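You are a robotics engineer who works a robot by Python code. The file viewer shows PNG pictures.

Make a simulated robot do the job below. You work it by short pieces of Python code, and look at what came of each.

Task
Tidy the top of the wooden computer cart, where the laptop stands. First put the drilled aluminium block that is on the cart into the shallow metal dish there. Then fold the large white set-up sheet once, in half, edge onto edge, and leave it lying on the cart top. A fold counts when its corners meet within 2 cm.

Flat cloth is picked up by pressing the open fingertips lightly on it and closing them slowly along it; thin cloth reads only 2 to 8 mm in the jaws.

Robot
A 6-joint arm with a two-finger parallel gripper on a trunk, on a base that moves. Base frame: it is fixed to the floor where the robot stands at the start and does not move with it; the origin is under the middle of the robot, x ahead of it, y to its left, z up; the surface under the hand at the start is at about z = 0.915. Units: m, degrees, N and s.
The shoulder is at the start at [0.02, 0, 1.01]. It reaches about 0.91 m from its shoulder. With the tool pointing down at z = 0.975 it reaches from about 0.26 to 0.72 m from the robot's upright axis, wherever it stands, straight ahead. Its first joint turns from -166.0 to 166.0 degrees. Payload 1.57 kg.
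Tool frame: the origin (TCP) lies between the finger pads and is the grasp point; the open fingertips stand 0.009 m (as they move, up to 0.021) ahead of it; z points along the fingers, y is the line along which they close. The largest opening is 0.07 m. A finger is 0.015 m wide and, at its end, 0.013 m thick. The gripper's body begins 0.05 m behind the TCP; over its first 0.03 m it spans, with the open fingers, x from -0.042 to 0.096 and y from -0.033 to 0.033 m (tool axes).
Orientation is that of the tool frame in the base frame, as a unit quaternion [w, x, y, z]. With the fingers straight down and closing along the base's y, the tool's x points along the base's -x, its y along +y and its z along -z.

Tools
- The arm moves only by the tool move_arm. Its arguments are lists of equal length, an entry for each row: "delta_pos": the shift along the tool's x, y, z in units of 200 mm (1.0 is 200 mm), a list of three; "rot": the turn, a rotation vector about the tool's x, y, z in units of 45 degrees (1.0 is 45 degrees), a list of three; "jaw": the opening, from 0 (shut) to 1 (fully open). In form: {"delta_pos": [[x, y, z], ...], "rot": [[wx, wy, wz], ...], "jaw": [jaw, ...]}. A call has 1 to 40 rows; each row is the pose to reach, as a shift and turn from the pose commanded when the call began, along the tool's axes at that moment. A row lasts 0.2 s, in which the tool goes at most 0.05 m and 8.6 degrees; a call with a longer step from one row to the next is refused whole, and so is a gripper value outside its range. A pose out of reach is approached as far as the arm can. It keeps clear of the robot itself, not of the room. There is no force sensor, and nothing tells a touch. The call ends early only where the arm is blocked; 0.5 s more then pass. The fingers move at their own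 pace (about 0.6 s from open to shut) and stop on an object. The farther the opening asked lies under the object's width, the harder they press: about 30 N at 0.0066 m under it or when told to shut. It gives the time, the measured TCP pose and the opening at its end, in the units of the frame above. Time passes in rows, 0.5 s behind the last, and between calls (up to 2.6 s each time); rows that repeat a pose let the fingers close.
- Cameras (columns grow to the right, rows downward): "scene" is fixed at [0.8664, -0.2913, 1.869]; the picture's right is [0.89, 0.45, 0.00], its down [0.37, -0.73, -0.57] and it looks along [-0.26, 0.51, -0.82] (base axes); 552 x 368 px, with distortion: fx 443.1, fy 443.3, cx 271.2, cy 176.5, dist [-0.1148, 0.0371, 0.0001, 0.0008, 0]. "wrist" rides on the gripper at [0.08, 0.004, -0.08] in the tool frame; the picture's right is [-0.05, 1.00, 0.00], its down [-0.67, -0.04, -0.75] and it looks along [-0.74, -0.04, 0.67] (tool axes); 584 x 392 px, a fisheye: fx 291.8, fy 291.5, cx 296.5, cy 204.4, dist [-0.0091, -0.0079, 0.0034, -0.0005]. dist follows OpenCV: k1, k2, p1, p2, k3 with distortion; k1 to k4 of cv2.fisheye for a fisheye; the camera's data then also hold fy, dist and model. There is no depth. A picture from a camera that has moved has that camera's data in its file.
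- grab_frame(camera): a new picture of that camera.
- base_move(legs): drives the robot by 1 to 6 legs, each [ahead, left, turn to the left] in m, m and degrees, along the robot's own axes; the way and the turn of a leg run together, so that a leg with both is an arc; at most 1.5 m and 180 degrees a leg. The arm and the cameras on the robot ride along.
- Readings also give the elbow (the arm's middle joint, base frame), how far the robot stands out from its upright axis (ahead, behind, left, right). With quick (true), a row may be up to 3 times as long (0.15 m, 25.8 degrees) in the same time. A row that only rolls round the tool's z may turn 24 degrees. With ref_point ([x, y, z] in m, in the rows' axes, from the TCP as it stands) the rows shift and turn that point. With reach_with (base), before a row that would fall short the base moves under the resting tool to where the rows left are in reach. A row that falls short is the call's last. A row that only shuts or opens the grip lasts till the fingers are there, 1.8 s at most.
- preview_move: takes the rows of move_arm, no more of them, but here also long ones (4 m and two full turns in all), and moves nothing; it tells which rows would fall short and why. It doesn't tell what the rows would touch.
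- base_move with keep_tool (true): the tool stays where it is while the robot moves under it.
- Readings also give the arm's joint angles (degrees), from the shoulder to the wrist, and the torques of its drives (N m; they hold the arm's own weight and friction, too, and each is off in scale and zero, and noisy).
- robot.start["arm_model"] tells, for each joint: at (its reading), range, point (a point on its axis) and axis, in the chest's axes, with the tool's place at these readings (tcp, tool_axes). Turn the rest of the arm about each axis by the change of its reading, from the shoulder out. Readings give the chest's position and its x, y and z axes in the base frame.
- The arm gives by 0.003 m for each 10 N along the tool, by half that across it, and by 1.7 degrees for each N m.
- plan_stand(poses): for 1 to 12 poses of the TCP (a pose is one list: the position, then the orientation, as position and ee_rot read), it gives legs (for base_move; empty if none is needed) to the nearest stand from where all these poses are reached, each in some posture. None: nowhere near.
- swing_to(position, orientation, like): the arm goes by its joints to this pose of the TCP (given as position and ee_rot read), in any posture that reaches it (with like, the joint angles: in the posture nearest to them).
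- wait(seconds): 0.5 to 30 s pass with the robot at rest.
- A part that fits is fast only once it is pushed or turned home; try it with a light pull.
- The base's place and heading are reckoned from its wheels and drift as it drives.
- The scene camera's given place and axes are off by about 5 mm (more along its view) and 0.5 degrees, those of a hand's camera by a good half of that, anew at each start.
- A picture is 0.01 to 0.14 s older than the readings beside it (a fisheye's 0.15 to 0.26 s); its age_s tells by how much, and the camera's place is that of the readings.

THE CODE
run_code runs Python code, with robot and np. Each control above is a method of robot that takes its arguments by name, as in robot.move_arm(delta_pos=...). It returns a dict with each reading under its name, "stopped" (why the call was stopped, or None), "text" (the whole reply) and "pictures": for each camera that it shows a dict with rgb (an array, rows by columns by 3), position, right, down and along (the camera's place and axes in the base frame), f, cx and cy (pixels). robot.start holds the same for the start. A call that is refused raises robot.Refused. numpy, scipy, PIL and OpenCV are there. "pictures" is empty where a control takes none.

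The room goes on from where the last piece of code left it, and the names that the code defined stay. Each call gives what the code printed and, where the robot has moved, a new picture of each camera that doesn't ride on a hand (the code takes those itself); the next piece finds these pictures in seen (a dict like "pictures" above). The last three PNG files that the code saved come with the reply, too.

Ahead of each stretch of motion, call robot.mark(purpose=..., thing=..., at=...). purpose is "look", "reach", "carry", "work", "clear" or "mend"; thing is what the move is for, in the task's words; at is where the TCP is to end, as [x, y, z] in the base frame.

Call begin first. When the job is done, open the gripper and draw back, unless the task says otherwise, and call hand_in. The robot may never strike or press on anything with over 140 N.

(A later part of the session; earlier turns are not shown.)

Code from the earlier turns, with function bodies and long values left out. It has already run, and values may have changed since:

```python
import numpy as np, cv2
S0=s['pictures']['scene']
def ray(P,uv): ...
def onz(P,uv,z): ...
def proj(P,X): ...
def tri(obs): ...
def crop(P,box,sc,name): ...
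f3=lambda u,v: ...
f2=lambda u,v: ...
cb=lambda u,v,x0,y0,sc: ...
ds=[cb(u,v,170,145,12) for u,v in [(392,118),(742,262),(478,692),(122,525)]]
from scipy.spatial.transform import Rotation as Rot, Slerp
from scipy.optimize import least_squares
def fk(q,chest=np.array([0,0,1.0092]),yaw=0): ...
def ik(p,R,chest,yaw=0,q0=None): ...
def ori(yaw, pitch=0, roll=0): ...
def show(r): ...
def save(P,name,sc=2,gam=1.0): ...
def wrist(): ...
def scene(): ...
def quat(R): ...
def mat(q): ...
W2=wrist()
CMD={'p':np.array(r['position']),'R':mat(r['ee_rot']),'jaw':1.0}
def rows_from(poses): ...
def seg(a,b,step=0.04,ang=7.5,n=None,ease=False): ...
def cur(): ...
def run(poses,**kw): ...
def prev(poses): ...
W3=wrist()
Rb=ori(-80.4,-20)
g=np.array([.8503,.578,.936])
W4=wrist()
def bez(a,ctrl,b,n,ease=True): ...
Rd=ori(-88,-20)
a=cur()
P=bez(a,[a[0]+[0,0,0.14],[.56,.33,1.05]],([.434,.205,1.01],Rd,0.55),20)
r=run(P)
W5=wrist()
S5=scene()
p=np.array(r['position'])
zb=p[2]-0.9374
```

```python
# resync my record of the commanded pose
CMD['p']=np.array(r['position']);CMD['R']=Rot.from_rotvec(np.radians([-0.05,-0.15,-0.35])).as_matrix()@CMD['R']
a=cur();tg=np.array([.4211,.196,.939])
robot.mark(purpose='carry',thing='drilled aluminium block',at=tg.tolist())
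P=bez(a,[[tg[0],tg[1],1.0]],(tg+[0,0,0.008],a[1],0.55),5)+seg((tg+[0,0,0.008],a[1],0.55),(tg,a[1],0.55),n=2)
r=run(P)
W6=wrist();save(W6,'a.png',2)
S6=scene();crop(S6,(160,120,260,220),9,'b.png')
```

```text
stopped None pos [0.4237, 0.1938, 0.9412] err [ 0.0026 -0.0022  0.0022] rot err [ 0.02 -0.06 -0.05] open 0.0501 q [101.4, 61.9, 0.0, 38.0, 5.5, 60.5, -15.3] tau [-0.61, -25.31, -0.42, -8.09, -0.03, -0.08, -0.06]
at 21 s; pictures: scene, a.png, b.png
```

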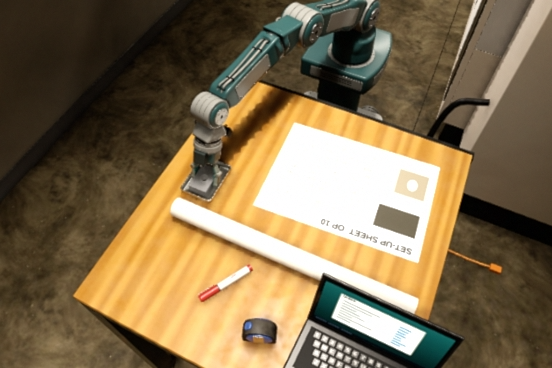

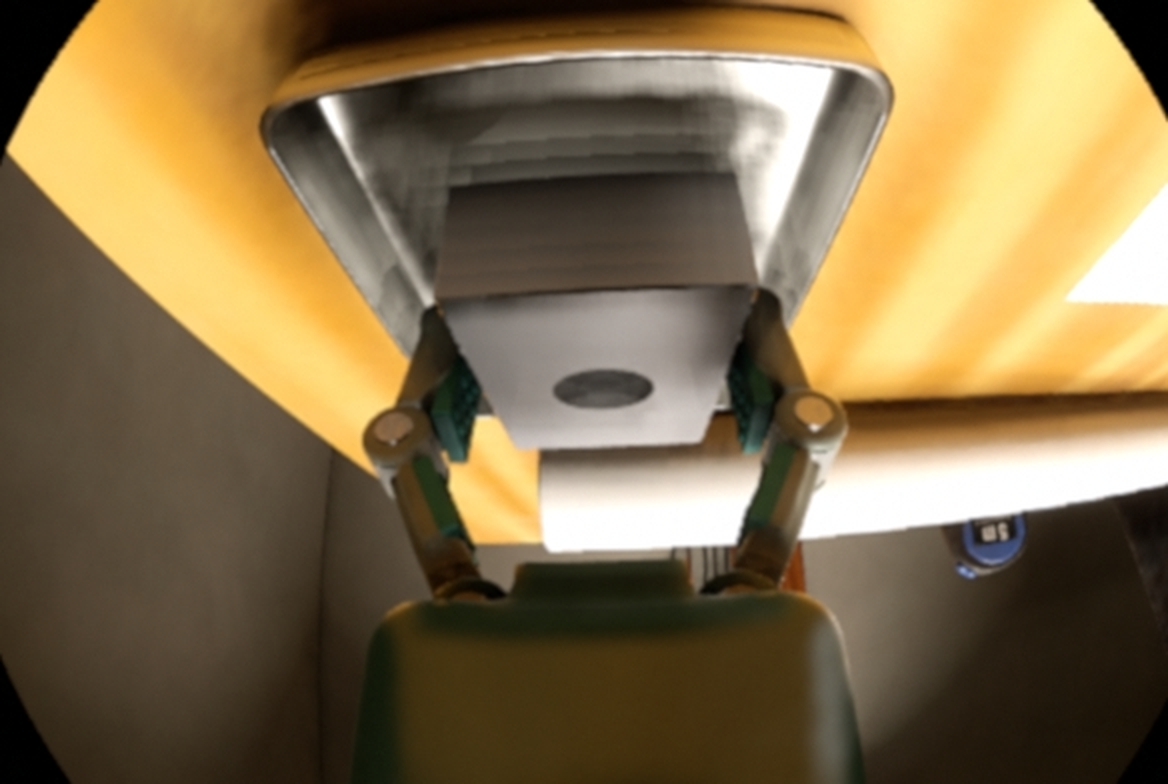

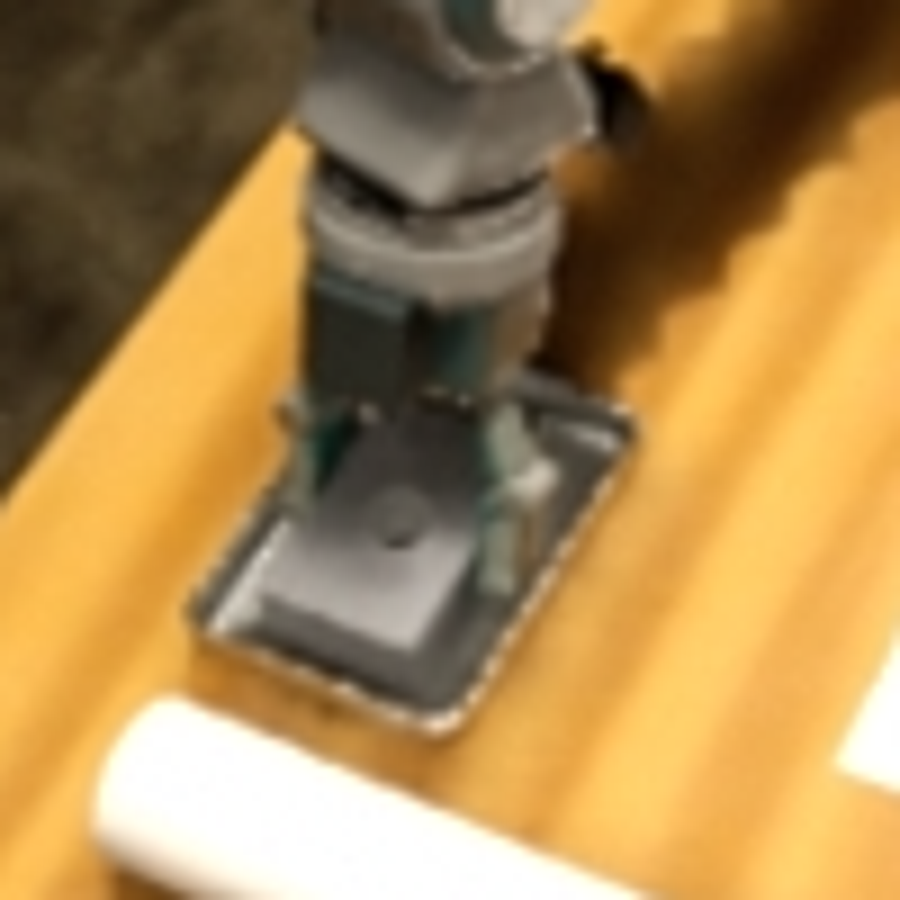

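```python
a=cur();p0=a[0]+[-0.0005,0,-0.001]
robot.mark(purpose='clear',thing='drilled aluminium block',at=(p0+[0,0.005,0.05]).tolist())
P=[(p0,a[1],0.55),(p0,a[1],0.785)]+seg((p0,a[1],0.785),(p0+[0,0.004,0.05],a[1],0.785),n=3)
r=run(P)
W7=wrist();save(W7,'a.png',2)
S7=scene();crop(S7,(160,120,260,220),9,'b.png')
```

```text
stopped None pos [0.4222, 0.1977, 0.9868] err [ 0.0016 -0.0023 -0.0012] rot err [-0.07  0.   -0.14] open 0.0544 q [101.5, 59.9, 0.0, 34.4, 5.3, 66.1, -14.9] tau [-0.2, -27.58, -0.46, -9.38, 0.14, -0.32, -0.07]
at 23 s; pictures: scene, a.png, b.png
```

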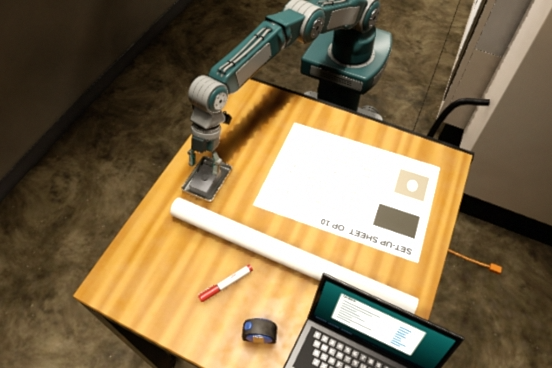

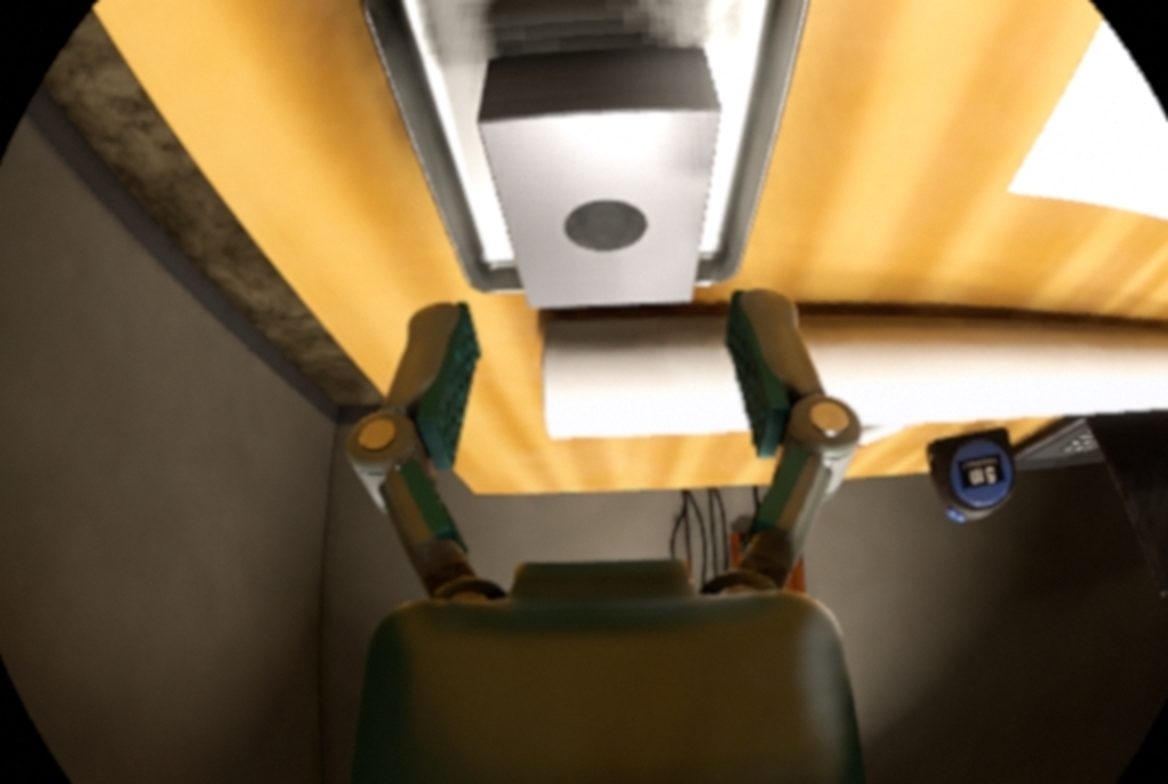

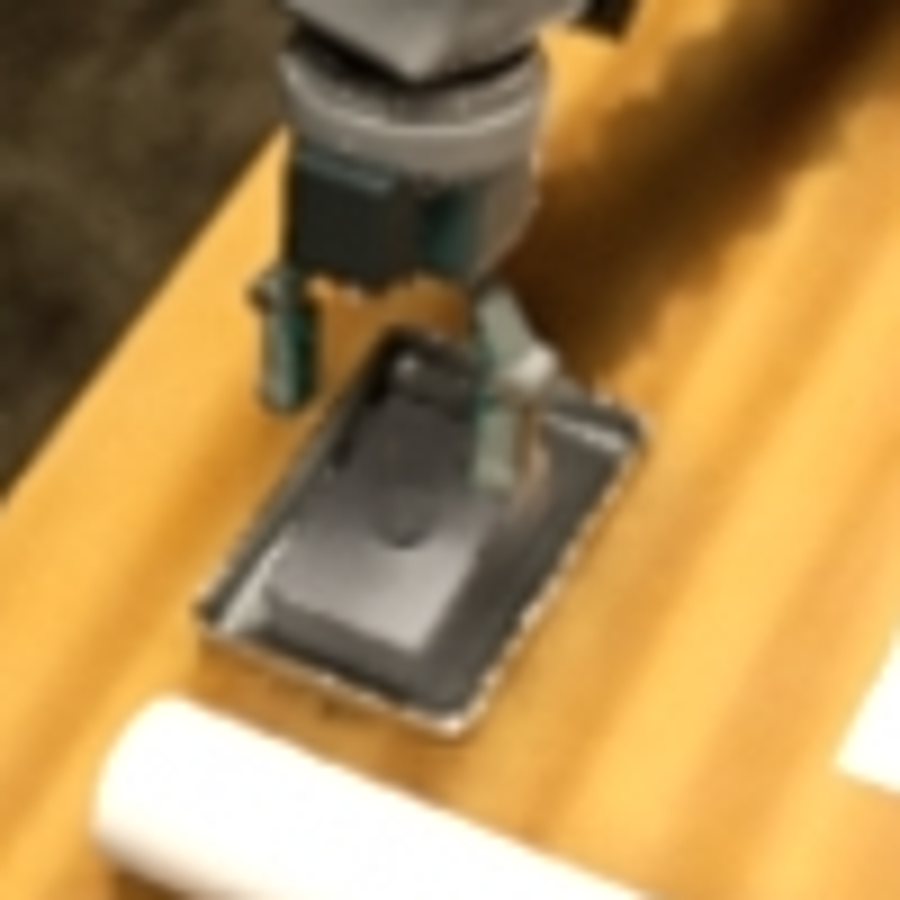

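```python
CMD['p']=CMD['p']+np.array([0.002,-0.0022,0.0003]);CMD['R']=Rot.from_rotvec(np.radians([-0.02,0,-0.05])).as_matrix()@CMD['R']
Rs=ori(-90+4.2)
robot.mark(purpose='reach',thing='large white set-up sheet',at=[.931,.362,.922])
a=cur()
P=bez(a,[[.55,.31,1.03],[.88,.375,1.03]],([.931,.362,.975],Rs,1.0),17)
print(max(np.linalg.norm(P[i][0]-P[i-1][0]) for i in range(1,len(P))))
prev(P)
r=run(P)
W8=wrist();save(W8,'a.png',3)
S8=scene();crop(S8,(230,70,490,290),5,'b.png')
```

```text
0.0417092811113143
every row is in reach
stopped None pos [0.9324, 0.3612, 0.9721] err [ 0.0014 -0.0008 -0.0029] rot err [0.16 0.17 0.1 ] open 0.0676 q [57.3, 57.4, 0.0, 39.8, -0.1, 82.9, 27.9] tau [-0.28, -27.67, -0.42, -8.46, 0.05, 0.11, -0.09]
at 28 s; pictures: scene, a.png, b.png
```

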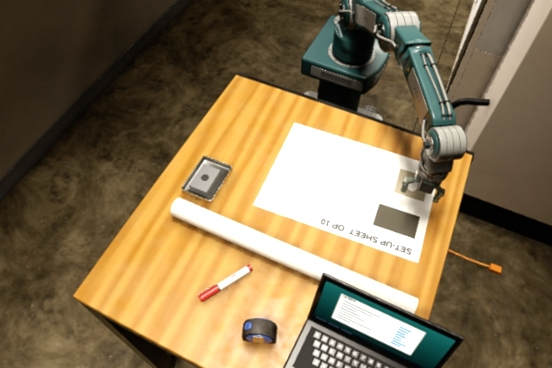

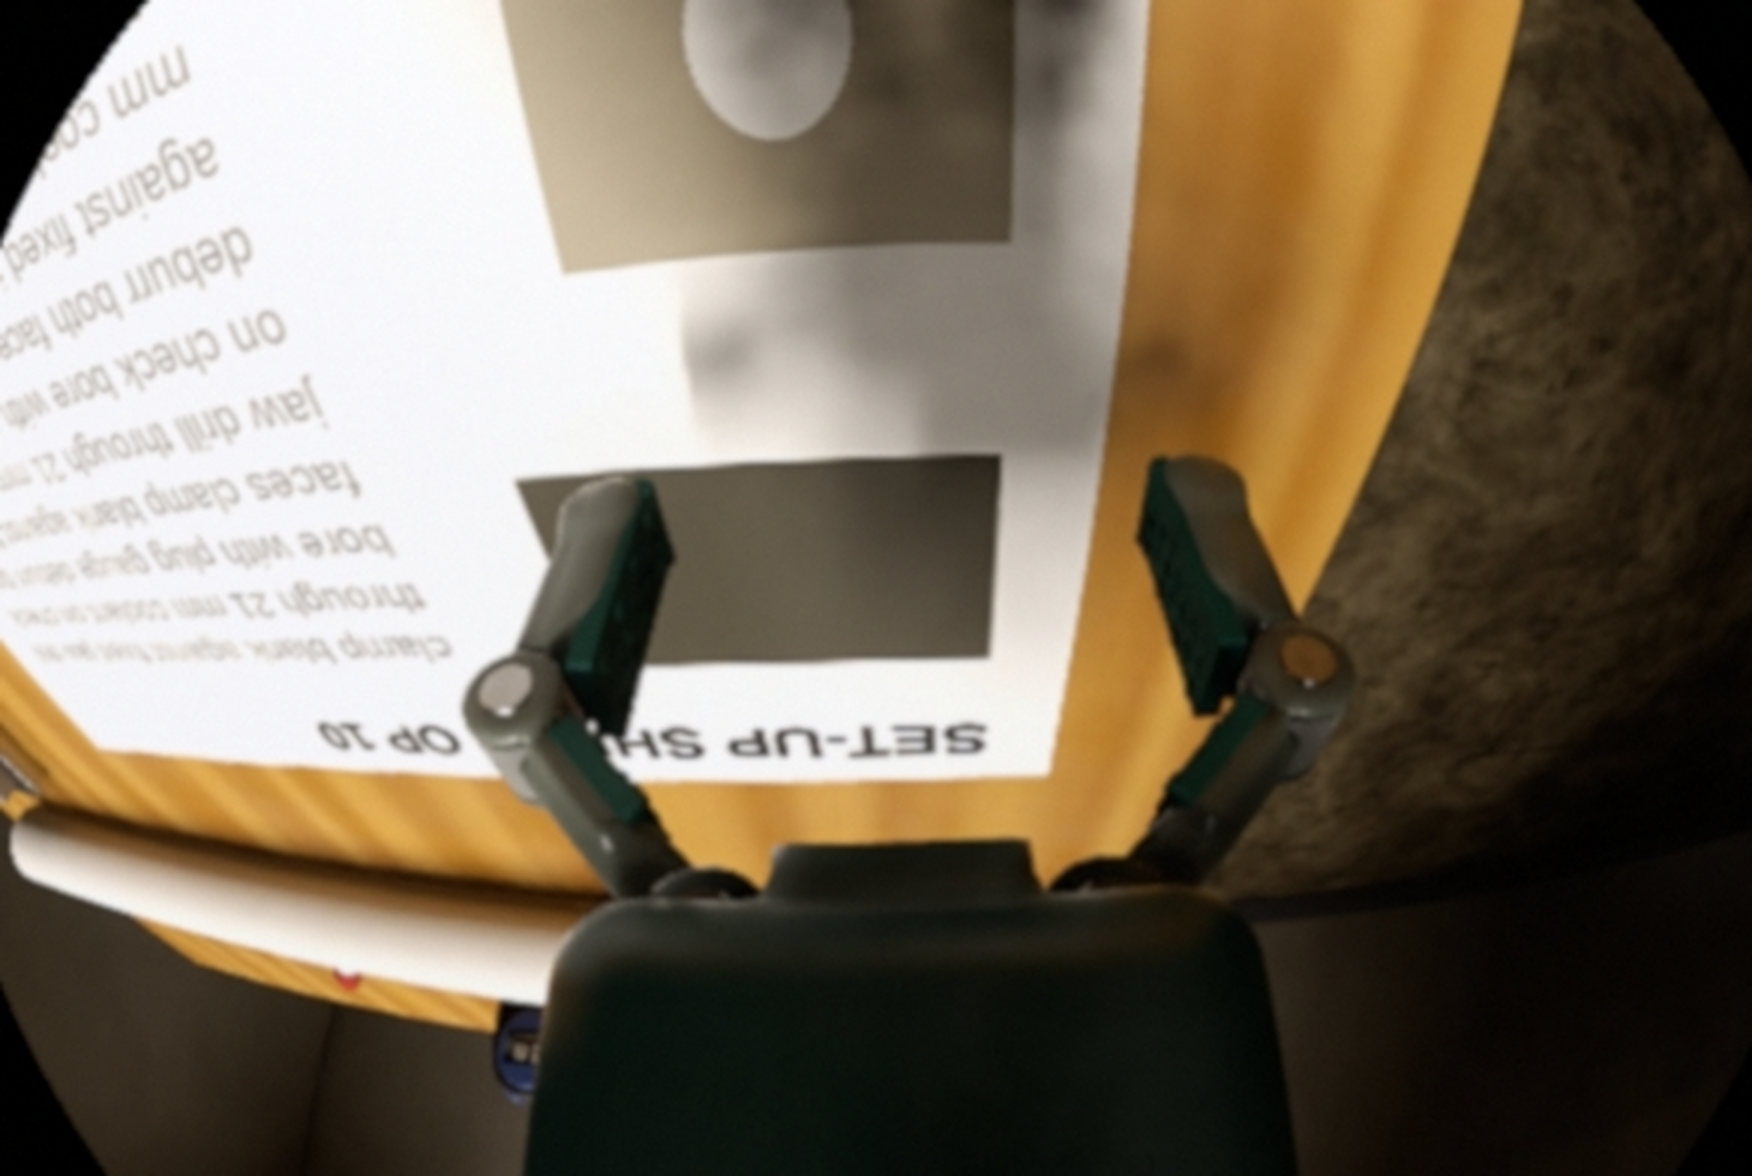

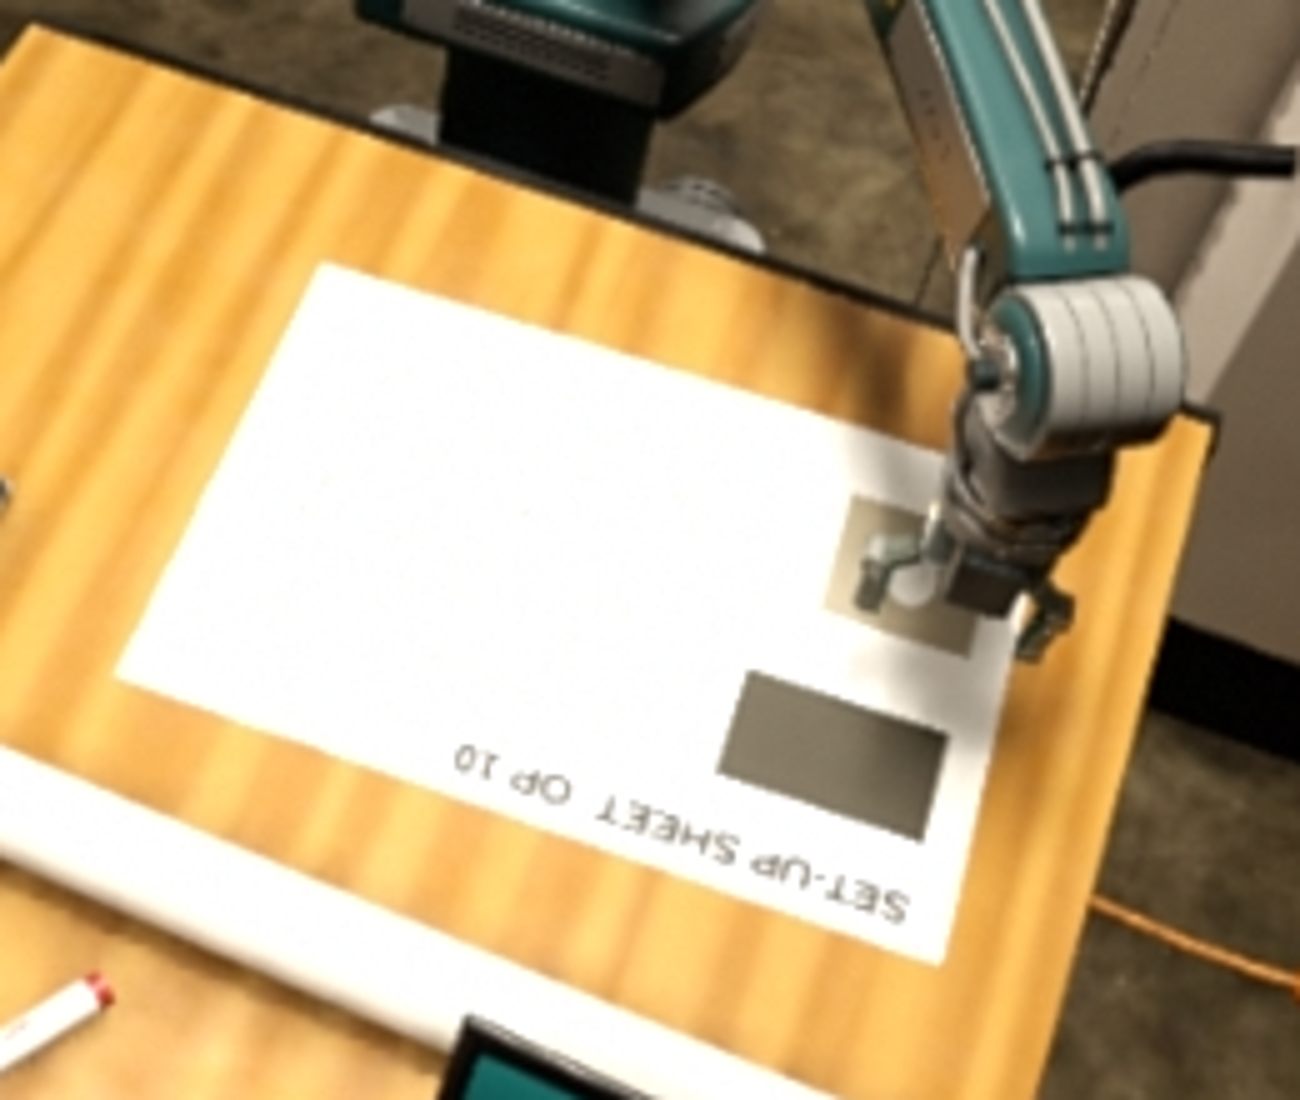

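```python
# refine sheet corners in scene picture by edge fitting
from scipy.ndimage import map_coordinates
def fit_edge(P,a,b,ch=2,half=4,n=40,t0=.08,t1=.92,z=0.915):
    img=P['rgb'][:,:,ch].astype(float)
    X=np.array(a)+np.linspace(t0,t1,n)[:,None]*(np.array(b)-np.array(a));U=proj(P,X)
    T=np.gradient(U,axis=0);T/=np.linalg.norm(T,axis=1,keepdims=True);N=np.c_[-T[:,1],T[:,0]]
    s=np.linspace(-half,half,81);out=[]
    for u,nn in zip(U,N):
        v=map_coordinates(img,[(u[1]+s*nn[1]),(u[0]+s*nn[0])],order=1)
        g=np.abs(np.gradient(v))**2;out.append(u+nn*(g@s)/g.sum())
    return np.array(out)
def line2(X):
    c=X.mean(0);d=np.linalg.svd(X-c)[2][0];return c,d
def inter(l1,l2):
    t=np.linalg.solve(np.c_[l1[1],-l2[1]],l2[0]-l1[0]);return l1[0]+t[0]*l1[1]
C0=np.array([[.5444,.5025,.915],[.9646,.5342,.915],[.9873,.2368,.915],[.5669,.2043,.915]])
Ls=[line2(onz(S0,fit_edge(S0,C0[i],C0[(i+1)%4]),0.915)[:,:2]) for i in range(4)]
CS=np.array([inter(Ls[i-1],Ls[i]) for i in range(4)]);print(CS,np.linalg.norm(CS-np.roll(CS,1,0),axis=1))
ft={'beigeNR':(1184,574),'beigeFR':(1272,603),'beigeFL':(1287,534),'beigeNL':(1202,508),'darkNL':(1140,611),'darkFL':(1259,650),'darkFR':(1245,716),'darkNR':(1119,674),'hole':(1237,556)}
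Hs=cv2.getPerspectiveTransform(CS.astype(np.float32),np.array([[-.21,.1485],[.21,.1485],[.21,-.1485],[-.21,-.1485]],np.float32))
FS={k:cv2.perspectiveTransform(onz(S0,f3(*v),.915)[:,:2].reshape(1,1,2),Hs).ravel() for k,v in ft.items()}
FS.update(NL=np.array([-.21,.1485]),FL=np.array([.21,.1485]),FR=np.array([.21,-.1485]),NR=np.array([-.21,-.1485]));print(FS)
OB=[(W2,{'FL':f3(275,263),'FR':f3(22,397),'beigeFL':f3(205,256),'beigeNL':f3(155,134),'beigeNR':f3(75,186),'beigeFR':f3(126,297),'hole':f3(137,222),'darkFL':f3(85,321),'darkFR':f3(45,348)}),
(W3,{'FL':f3(1212,428),'NL':f3(68,457),'darkNL':f3(803,628),'darkFL':f3(1023,628),'darkFR':f3(997,671),'darkNR':f3(804,670)}),
(W5,{'NR':f3(1431,243)}),(W6,{'NR':f2(1065,301)}),(W7,{'NR':f2(1008,191)}),
(W8,{'FR':f3(1050,774),'NR':f3(99,748),'beigeNR':f3(564,274),'beigeFR':f3(1012,241),'darkNL':f3(515,480),'darkFL':f3(1001,454),'darkFR':f3(990,657)})]
keys=[k for k in ft]
def adj(P,e,n=np.zeros(6)):
    A=np.c_[P['right'],P['down'],P['along']];Q=dict(P)
    A2=Rot.from_rotvec(n[3:]).as_matrix()@A@Rot.from_rotvec(e[3:]).as_matrix()
    Q['position']=P['position']+A@e[:3]+n[:3];Q['right'],Q['down'],Q['along']=A2.T;return Q
def sheet3(s,uv):
    c,sn=np.cos(s[2]),np.sin(s[2]);return np.array([s[0]+c*uv[0]-sn*uv[1],s[1]+sn*uv[0]+c*uv[1],s[3]])
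def res(x):
    s=x[:4];e=x[4:10];o=[e[:3]/0.003,e[3:]/np.radians(.35)];k0=10+6*len(OB);df=x[k0:].reshape(-1,2);o.append(df.ravel()/0.0008)
    for i,(P,d) in enumerate(OB):
        n=x[10+6*i:16+6*i];o+= [n[:3]/0.001,n[3:]/np.radians(.12)];Q=adj(P,e,n)
        for k,u in d.items():
            uv=FS[k]+(df[keys.index(k)] if k in keys else 0)
            o.append((proj(Q,sheet3(s,uv))[0]-u)/0.7)
    return np.concatenate(o)
x0=np.zeros(10+6*len(OB)+2*len(keys));x0[:4]=[.766,.35,.07,.915]
sol=least_squares(res,x0,x_scale=1e-3);cov=np.linalg.inv(sol.jac.T@sol.jac)
print(sol.cost,sol.x[:10],np.sqrt(np.diag(cov))[:10]);print('view8',sol.x[40:46])
SH=sol.x[:4];E=sol.x[4:10]
for k in('NL','FL','FR','NR'):print(k,sheet3(SH,FS[k]))
# finger linkage from joint caps
cam=dict(W8);cam.update(position=np.array([.08,.004,-.08]))
R8=mat(r['ee_rot']);
for k in('right','down','along'):cam[k]=R8.T@W8[k]
cam['position']=R8.T@(W8['position']-np.array(r['position']));print(cam['position'])
cam=adj(cam,E)
def onx(uv,x):
    d=ray(cam,uv);t=(x-cam['position'][0])/d[:,0];return cam['position']+d*t[:,None]
for w,us in [(69.7,[f3(497,692),f3(1318,662)]),(67.6,[f3(506,686),f3(1308,657)]),(54.4,[f2(377,433),f2(828,416)]),(50.1,[f3(588,640),f3(1217,617)])]: print(w,onx(us,0.011).ravel())
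for w,us in [(69.7,[f3(638,485),f3(1163,464)]),(67.6,[f3(648,480),f3(1152,459)]),(54.4,[f2(467,303),f2(732,293)])]: print('tip',w,onx(us,0.0075).ravel())
```

```text
[[0.5426 0.5029]
 [0.9647 0.5349]
 [0.9876 0.2349]
 [0.5653 0.203 ]] [0.3007 0.4233 0.3009 0.4235]
{'beigeNR': array([0.1116, 0.0259]), 'beigeFR': array([0.1886, 0.0256]), 'beigeFL': array([0.1873, 0.1013]), 'beigeNL': array([0.1107, 0.1003]), 'darkNL': array([ 0.0855, -0.0243]), 'darkFL': array([ 0.1874, -0.0238]), 'darkFR': array([ 0.1892, -0.0881]), 'darkNR': array([ 0.0845, -0.0889]), 'hole': array([0.1506, 0.0615]), 'NL': array([-0.21  ,  0.1485]), 'FL': array([0.21  , 0.1485]), 'FR': array([ 0.21  , -0.1485]), 'NR': array([-0.21  , -0.1485])}
25.01320731610231 [ 0.7655  0.3483  0.0661  0.9126  0.0005 -0.0015 -0.0014 -0.0018 -0.0025
  0.0021] [0.0017 0.0014 0.0031 0.0027 0.0016 0.0023 0.0018 0.0029 0.0029 0.0022]
view8 [ 0.0009  0.0002 -0.     -0.0013 -0.0004  0.0005]
NL [0.5462 0.4826 0.9126]
FL [0.9653 0.5103 0.9126]
FR [0.9849 0.214  0.9126]
NR [0.5658 0.1862 0.9126]
[ 0.0821  0.0029 -0.0803]
69.7 [ 0.011  -0.0458 -0.0246  0.011   0.0475 -0.0246]
67.6 [ 0.011  -0.0449 -0.0238  0.011   0.0465 -0.0238]
54.4 [ 0.011  -0.0384 -0.0185  0.011   0.0397 -0.0185]
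50.1 [ 0.011  -0.0358 -0.0172  0.011   0.0369 -0.0173]
tip 69.7 [ 0.0075 -0.0372  0.0151  0.0075  0.0382  0.0148]
tip 67.6 [ 0.0075 -0.0358  0.0161  0.0075  0.0368  0.016 ]
tip 54.4 [ 0.0075 -0.0286  0.0212  0.0075  0.0297  0.0206]
at 28 s; pictures: none, as the robot has not moved
```

```python
CMD['p']=CMD['p']+np.array([0.001,-0.0005,-0.002]);CMD['R']=Rot.from_rotvec(np.radians([0.1,0.1,0.05])).as_matrix()@CMD['R']
adv=lambda w:(np.sqrt(40**2-(w*1000/2-6.5)**2)-28.07)/1000
YAW=3.9;U=np.array([np.cos(np.radians(YAW)),np.sin(np.radians(YAW)),0]);V=np.array([-U[1],U[0],0])
Rs=ori(-90+YAW)
edge=np.array([.9755,.3622,0]);g=edge-0.044*U+[0,0,0.9215]
robot.mark(purpose='reach',thing='large white set-up sheet',at=g.tolist())
a=cur();b=(g+[0,0,0.008],Rs,1.0)
P=seg(a,b,n=3)+seg(b,(g,Rs,1.0),n=3)
r=run(P)
W9=wrist();save(W9,'a.png',3)
```

```text
stopped None pos [0.9303, 0.3604, 0.9259] err [-0.0013  0.0012  0.0044] rot err [ 0.08  0.08 -0.09] open 0.0689 q [57.5, 59.0, 0.0, 44.4, -0.1, 76.7, 28.2] tau [0.97, -21.99, -0.52, -6.64, -0.21, -0.24, -0.1]
at 29 s; pictures: scene, a.png
```

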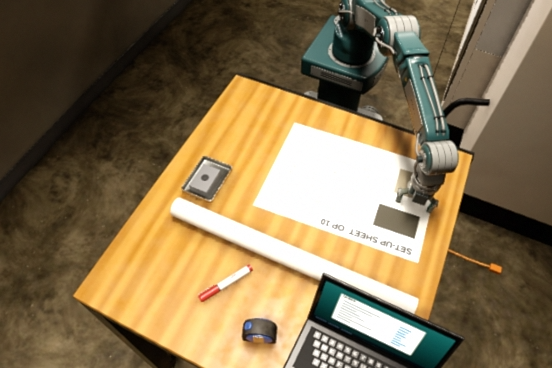

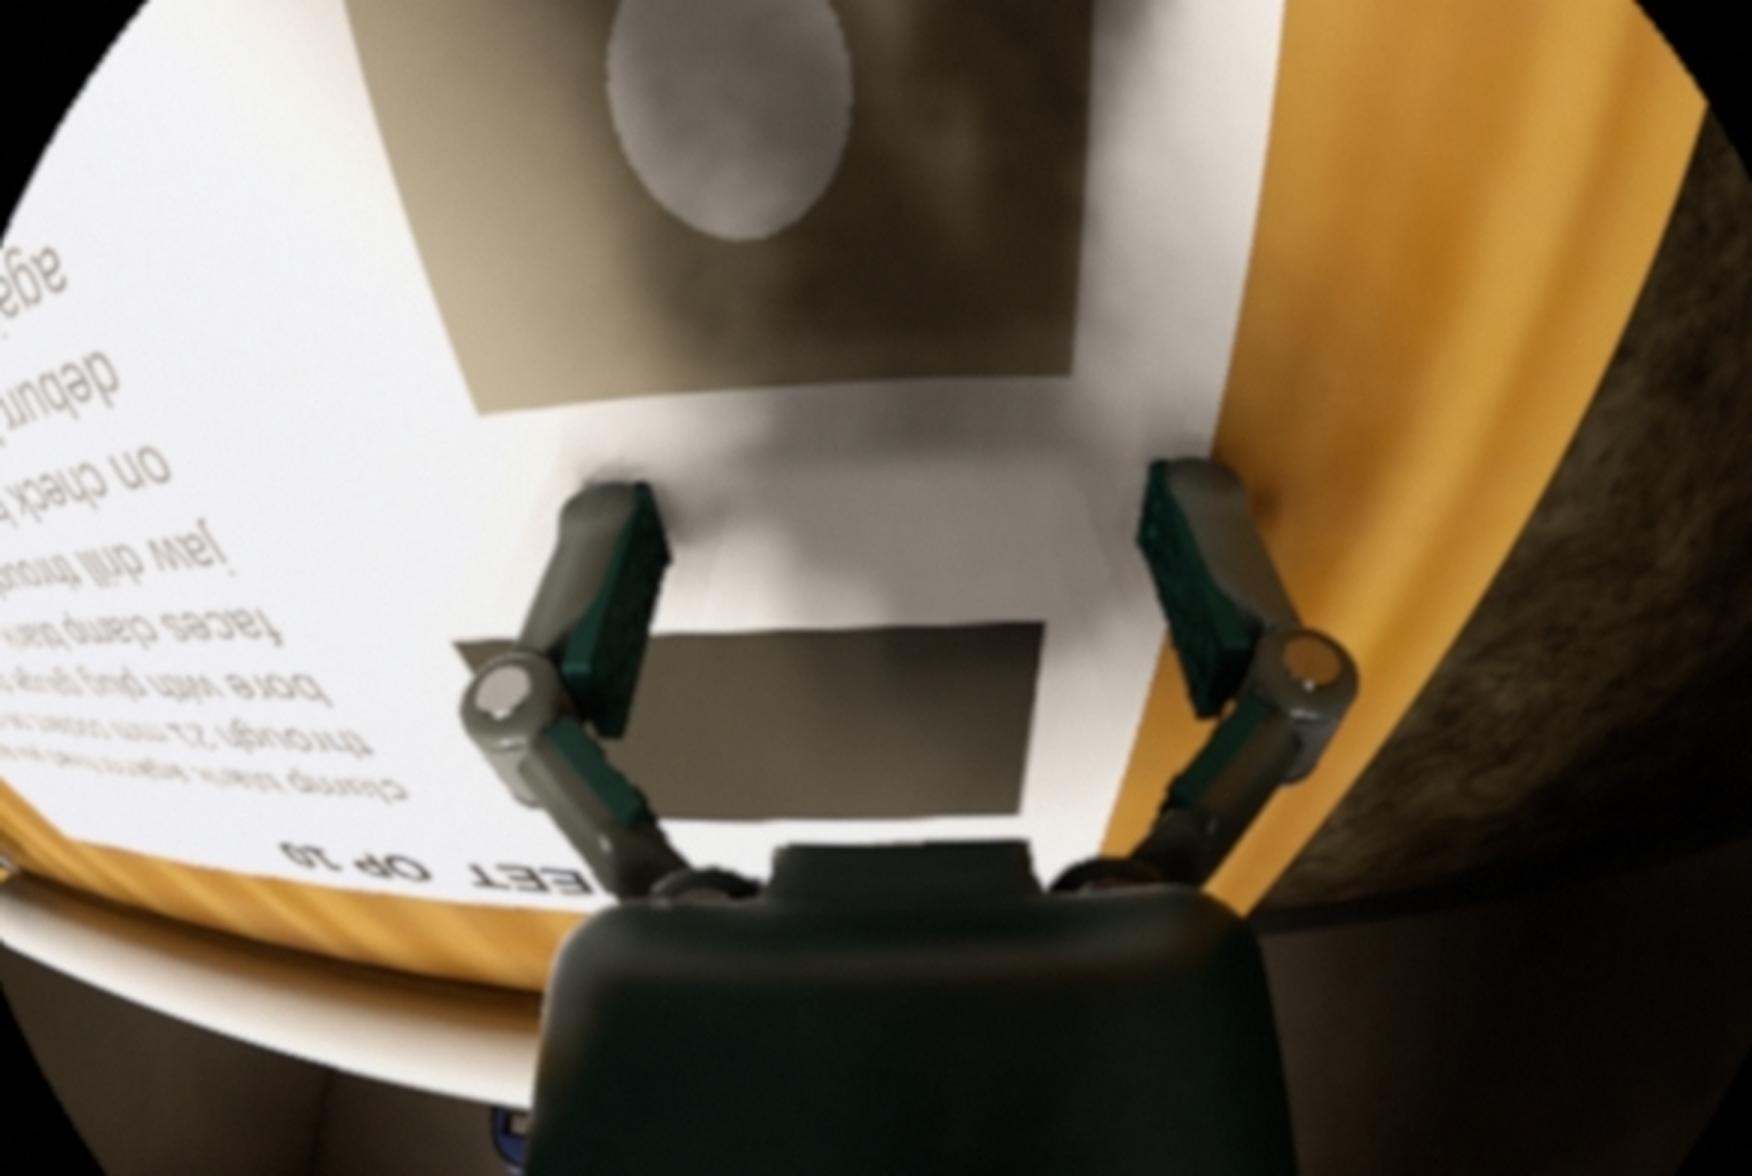

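```python
robot.mark(purpose='work',thing='large white set-up sheet',at=(g-0.034*U+[0,0,0.0115]).tolist())
ws=list(np.arange(0.064,0.0,-0.005))+[0.0,0.0,0.0]
P=[];wp=0.069
for w in ws:
    wl=0.4*w+0.6*wp
    P.append((g-U*(0.069-wl)/2+[0,0,0.0005+adv(wl)-adv(0.069)],Rs,w/0.07));wp=w
r=run(P)
W10=wrist();save(W10,'a.png',3)
S10=scene();crop(S10,(230,70,490,290),5,'b.png')
```

```text
stopped None pos [0.8974, 0.3574, 0.9382] err [0.0002 0.0005 0.0053] rot err [-0.31 -0.5  -0.17] open 0.0033 q [60.1, 54.1, 0.0, 51.8, 0.3, 73.5, 25.7] tau [0.92, -21.25, -0.46, -5.16, -0.38, 0.41, -0.1]
at 33 s; pictures: scene, a.png, b.png
```

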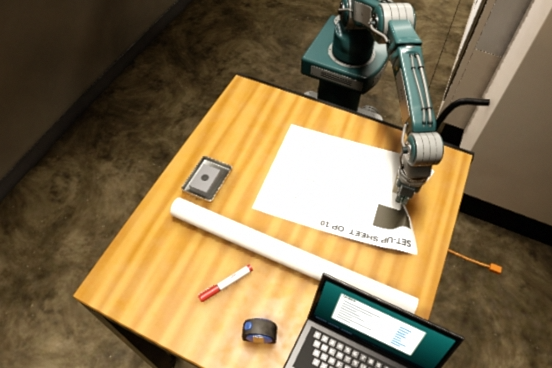

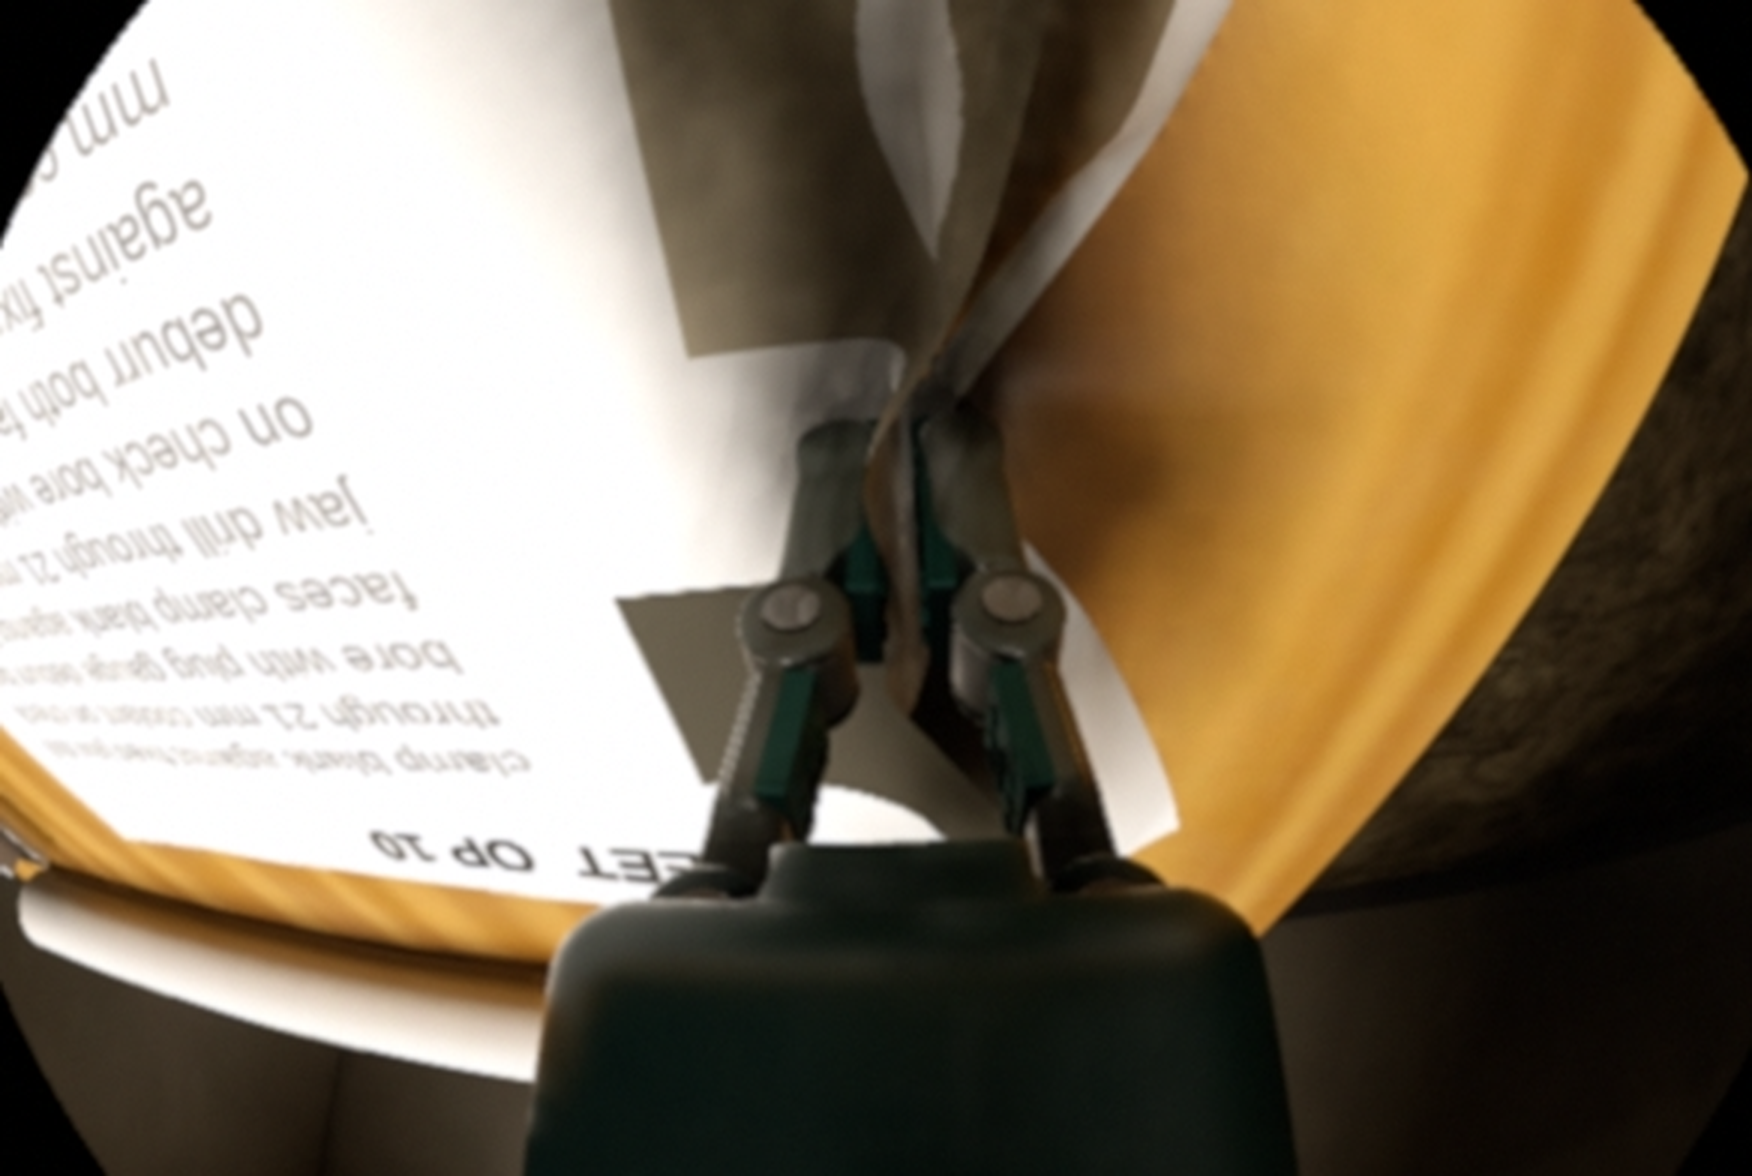

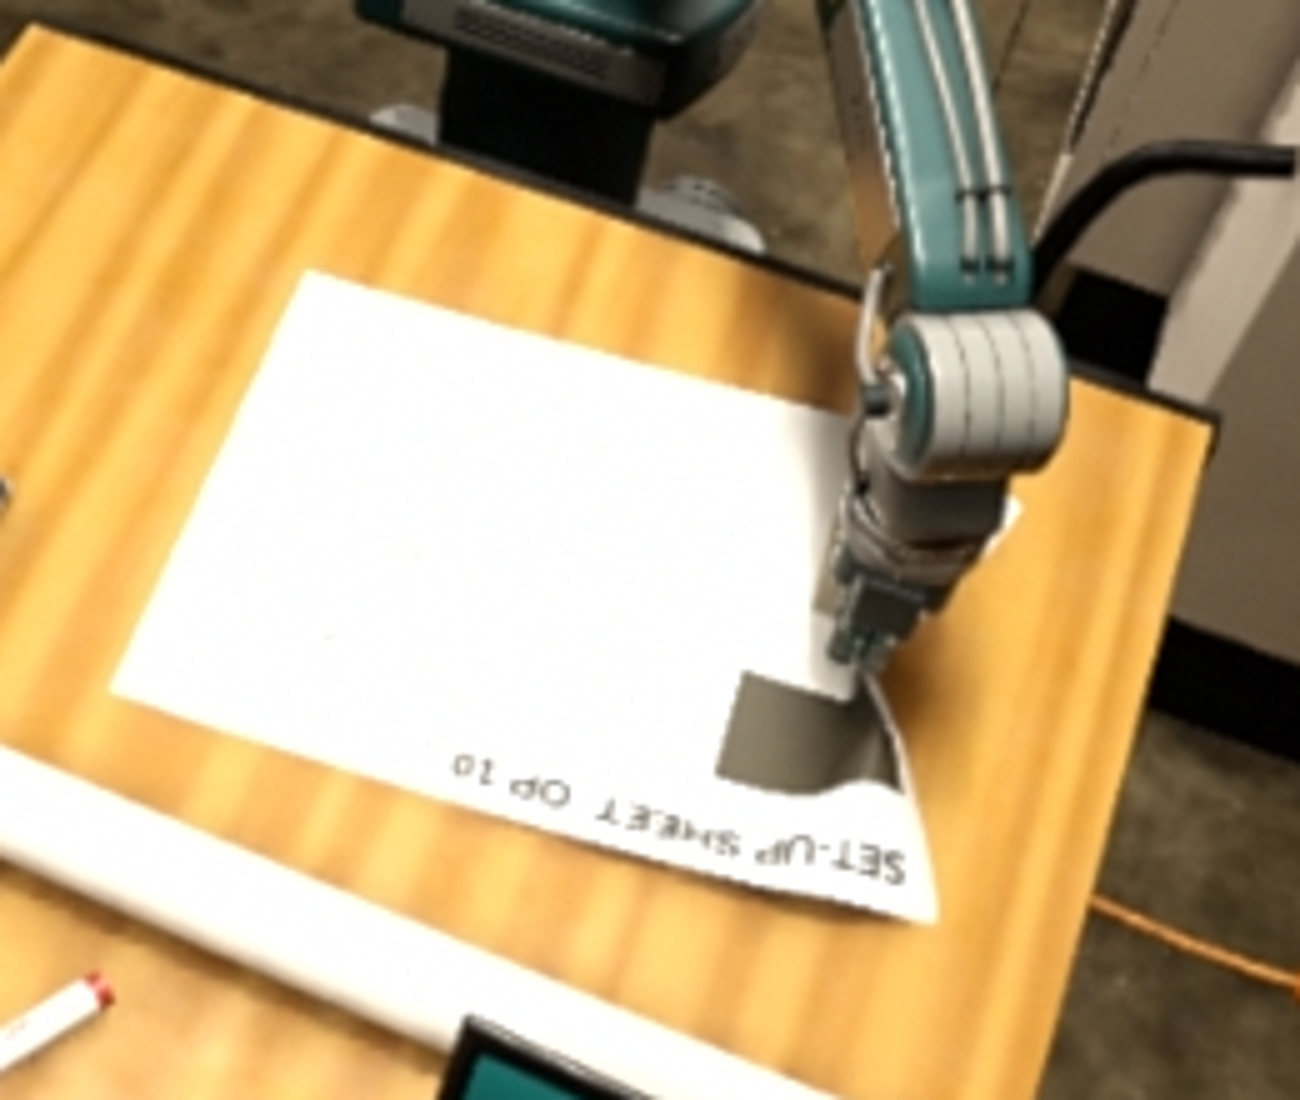

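```python
def odo(P):
    Q=dict(P);Rz=Rot.from_euler('z',-0.45,degrees=True).as_matrix()
    Q['position']=Rz@(P['position']-[.7650,.3689,.915])+[.7655,.3490,.9165]
    for k in('right','down','along'):Q[k]=Rz@P[k]
    return Q
ZT=0.9165
c5=lambda u,v:cb(u,v,230,70,5)
Q=odo(S10)
NL,NR=onz(Q,[c5(305,268),c5(108,691)],ZT);print(NL,NR,np.linalg.norm(NL-NR),np.degrees(np.arctan2(NR[0]-NL[0],NL[1]-NR[1])))
print('far corners',onz(Q,[c5(1024,507),c5(938,923)],ZT))
print('before',onz(Q,[c5(322,262),c5(114,676)],ZT))
print(onz(adj(W10,E),f3(130,840),ZT))
mid=(NL+NR)/2;tip0=np.array(r['position'])+mat(r['ee_rot'])[:,2]*0.0205
print(mid,tip0,np.linalg.norm((tip0-mid)[:2]),np.degrees(np.arctan2(*(tip0-mid)[[1,0]])))
```

```text
[0.5382 0.4754 0.9165] [0.567  0.1763 0.9165] 0.30057290254946123 5.500553848426125
far corners [[0.9556 0.4927 0.9165]
 [0.9792 0.2346 0.9165]]
before [[0.5451 0.4839 0.9165]
 [0.5657 0.1854 0.9165]]
[[0.5791 0.1841 0.9165]]
[0.5526 0.3259 0.9165] [0.8976 0.3573 0.9177] 0.3463772181138937 5.207208160992615
at 33 s; pictures: none, as the robot has not moved
```

```python
YAW=5.3;U=np.array([np.cos(np.radians(YAW)),np.sin(np.radians(YAW)),0]);V=np.array([-U[1],U[0],0]);Z=np.array([0,0,1.])
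O=np.array([.5526,.326,ZT])
def tp(s,h,roll,v=0,yaw=None,jaw=0.0,pitch=0):
    R=ori(-90+(YAW if yaw is None else yaw),pitch,roll)
    return (O+U*s/1000+V*v/1000+Z*h/1000-R[:,2]*0.0205,R,jaw)
from scipy.interpolate import PchipInterpolator
def path(keys,n,ease=True):
    K=np.array(keys,float);d=np.r_[0,np.cumsum(np.linalg.norm(np.diff(K[:,:2],axis=0),axis=1)+1e-3)];f=PchipInterpolator(d/d[-1],K)
    t=np.arange(1,n+1)/n
    if ease:t=0.5*t+0.5*(1-np.cos(np.pi*t))/2
    return f(t)
K=path([(346,-3,0,3.9),(338,35,-10,4.3),(308,82,-26,4.8),(262,113,-42,5.3),(215,122,-55,5.3)],14)
P=[tp(s,h,ro,yaw=y) for s,h,ro,y in K]
robot.mark(purpose='work',thing='large white set-up sheet',at=P[-1][0].tolist())
prev(P)
r=run(P)
W11=wrist();save(W11,'a.png',2)
S11=scene();crop(S11,(230,50,490,290),5,'b.png')
```

```text
every row is in reach
stopped None pos [0.7486, 0.3462, 1.0509] err [-0.0014  0.0019  0.0006] rot err [-0.24  0.19 -0.3 ] open 0.0015 q [86.9, 40.2, 0.0, 71.8, 56.1, 79.2, -19.8] tau [-0.42, -23.5, -0.52, -8.25, 1.09, 0.53, -0.05]
at 36 s; pictures: scene, a.png, b.png
```

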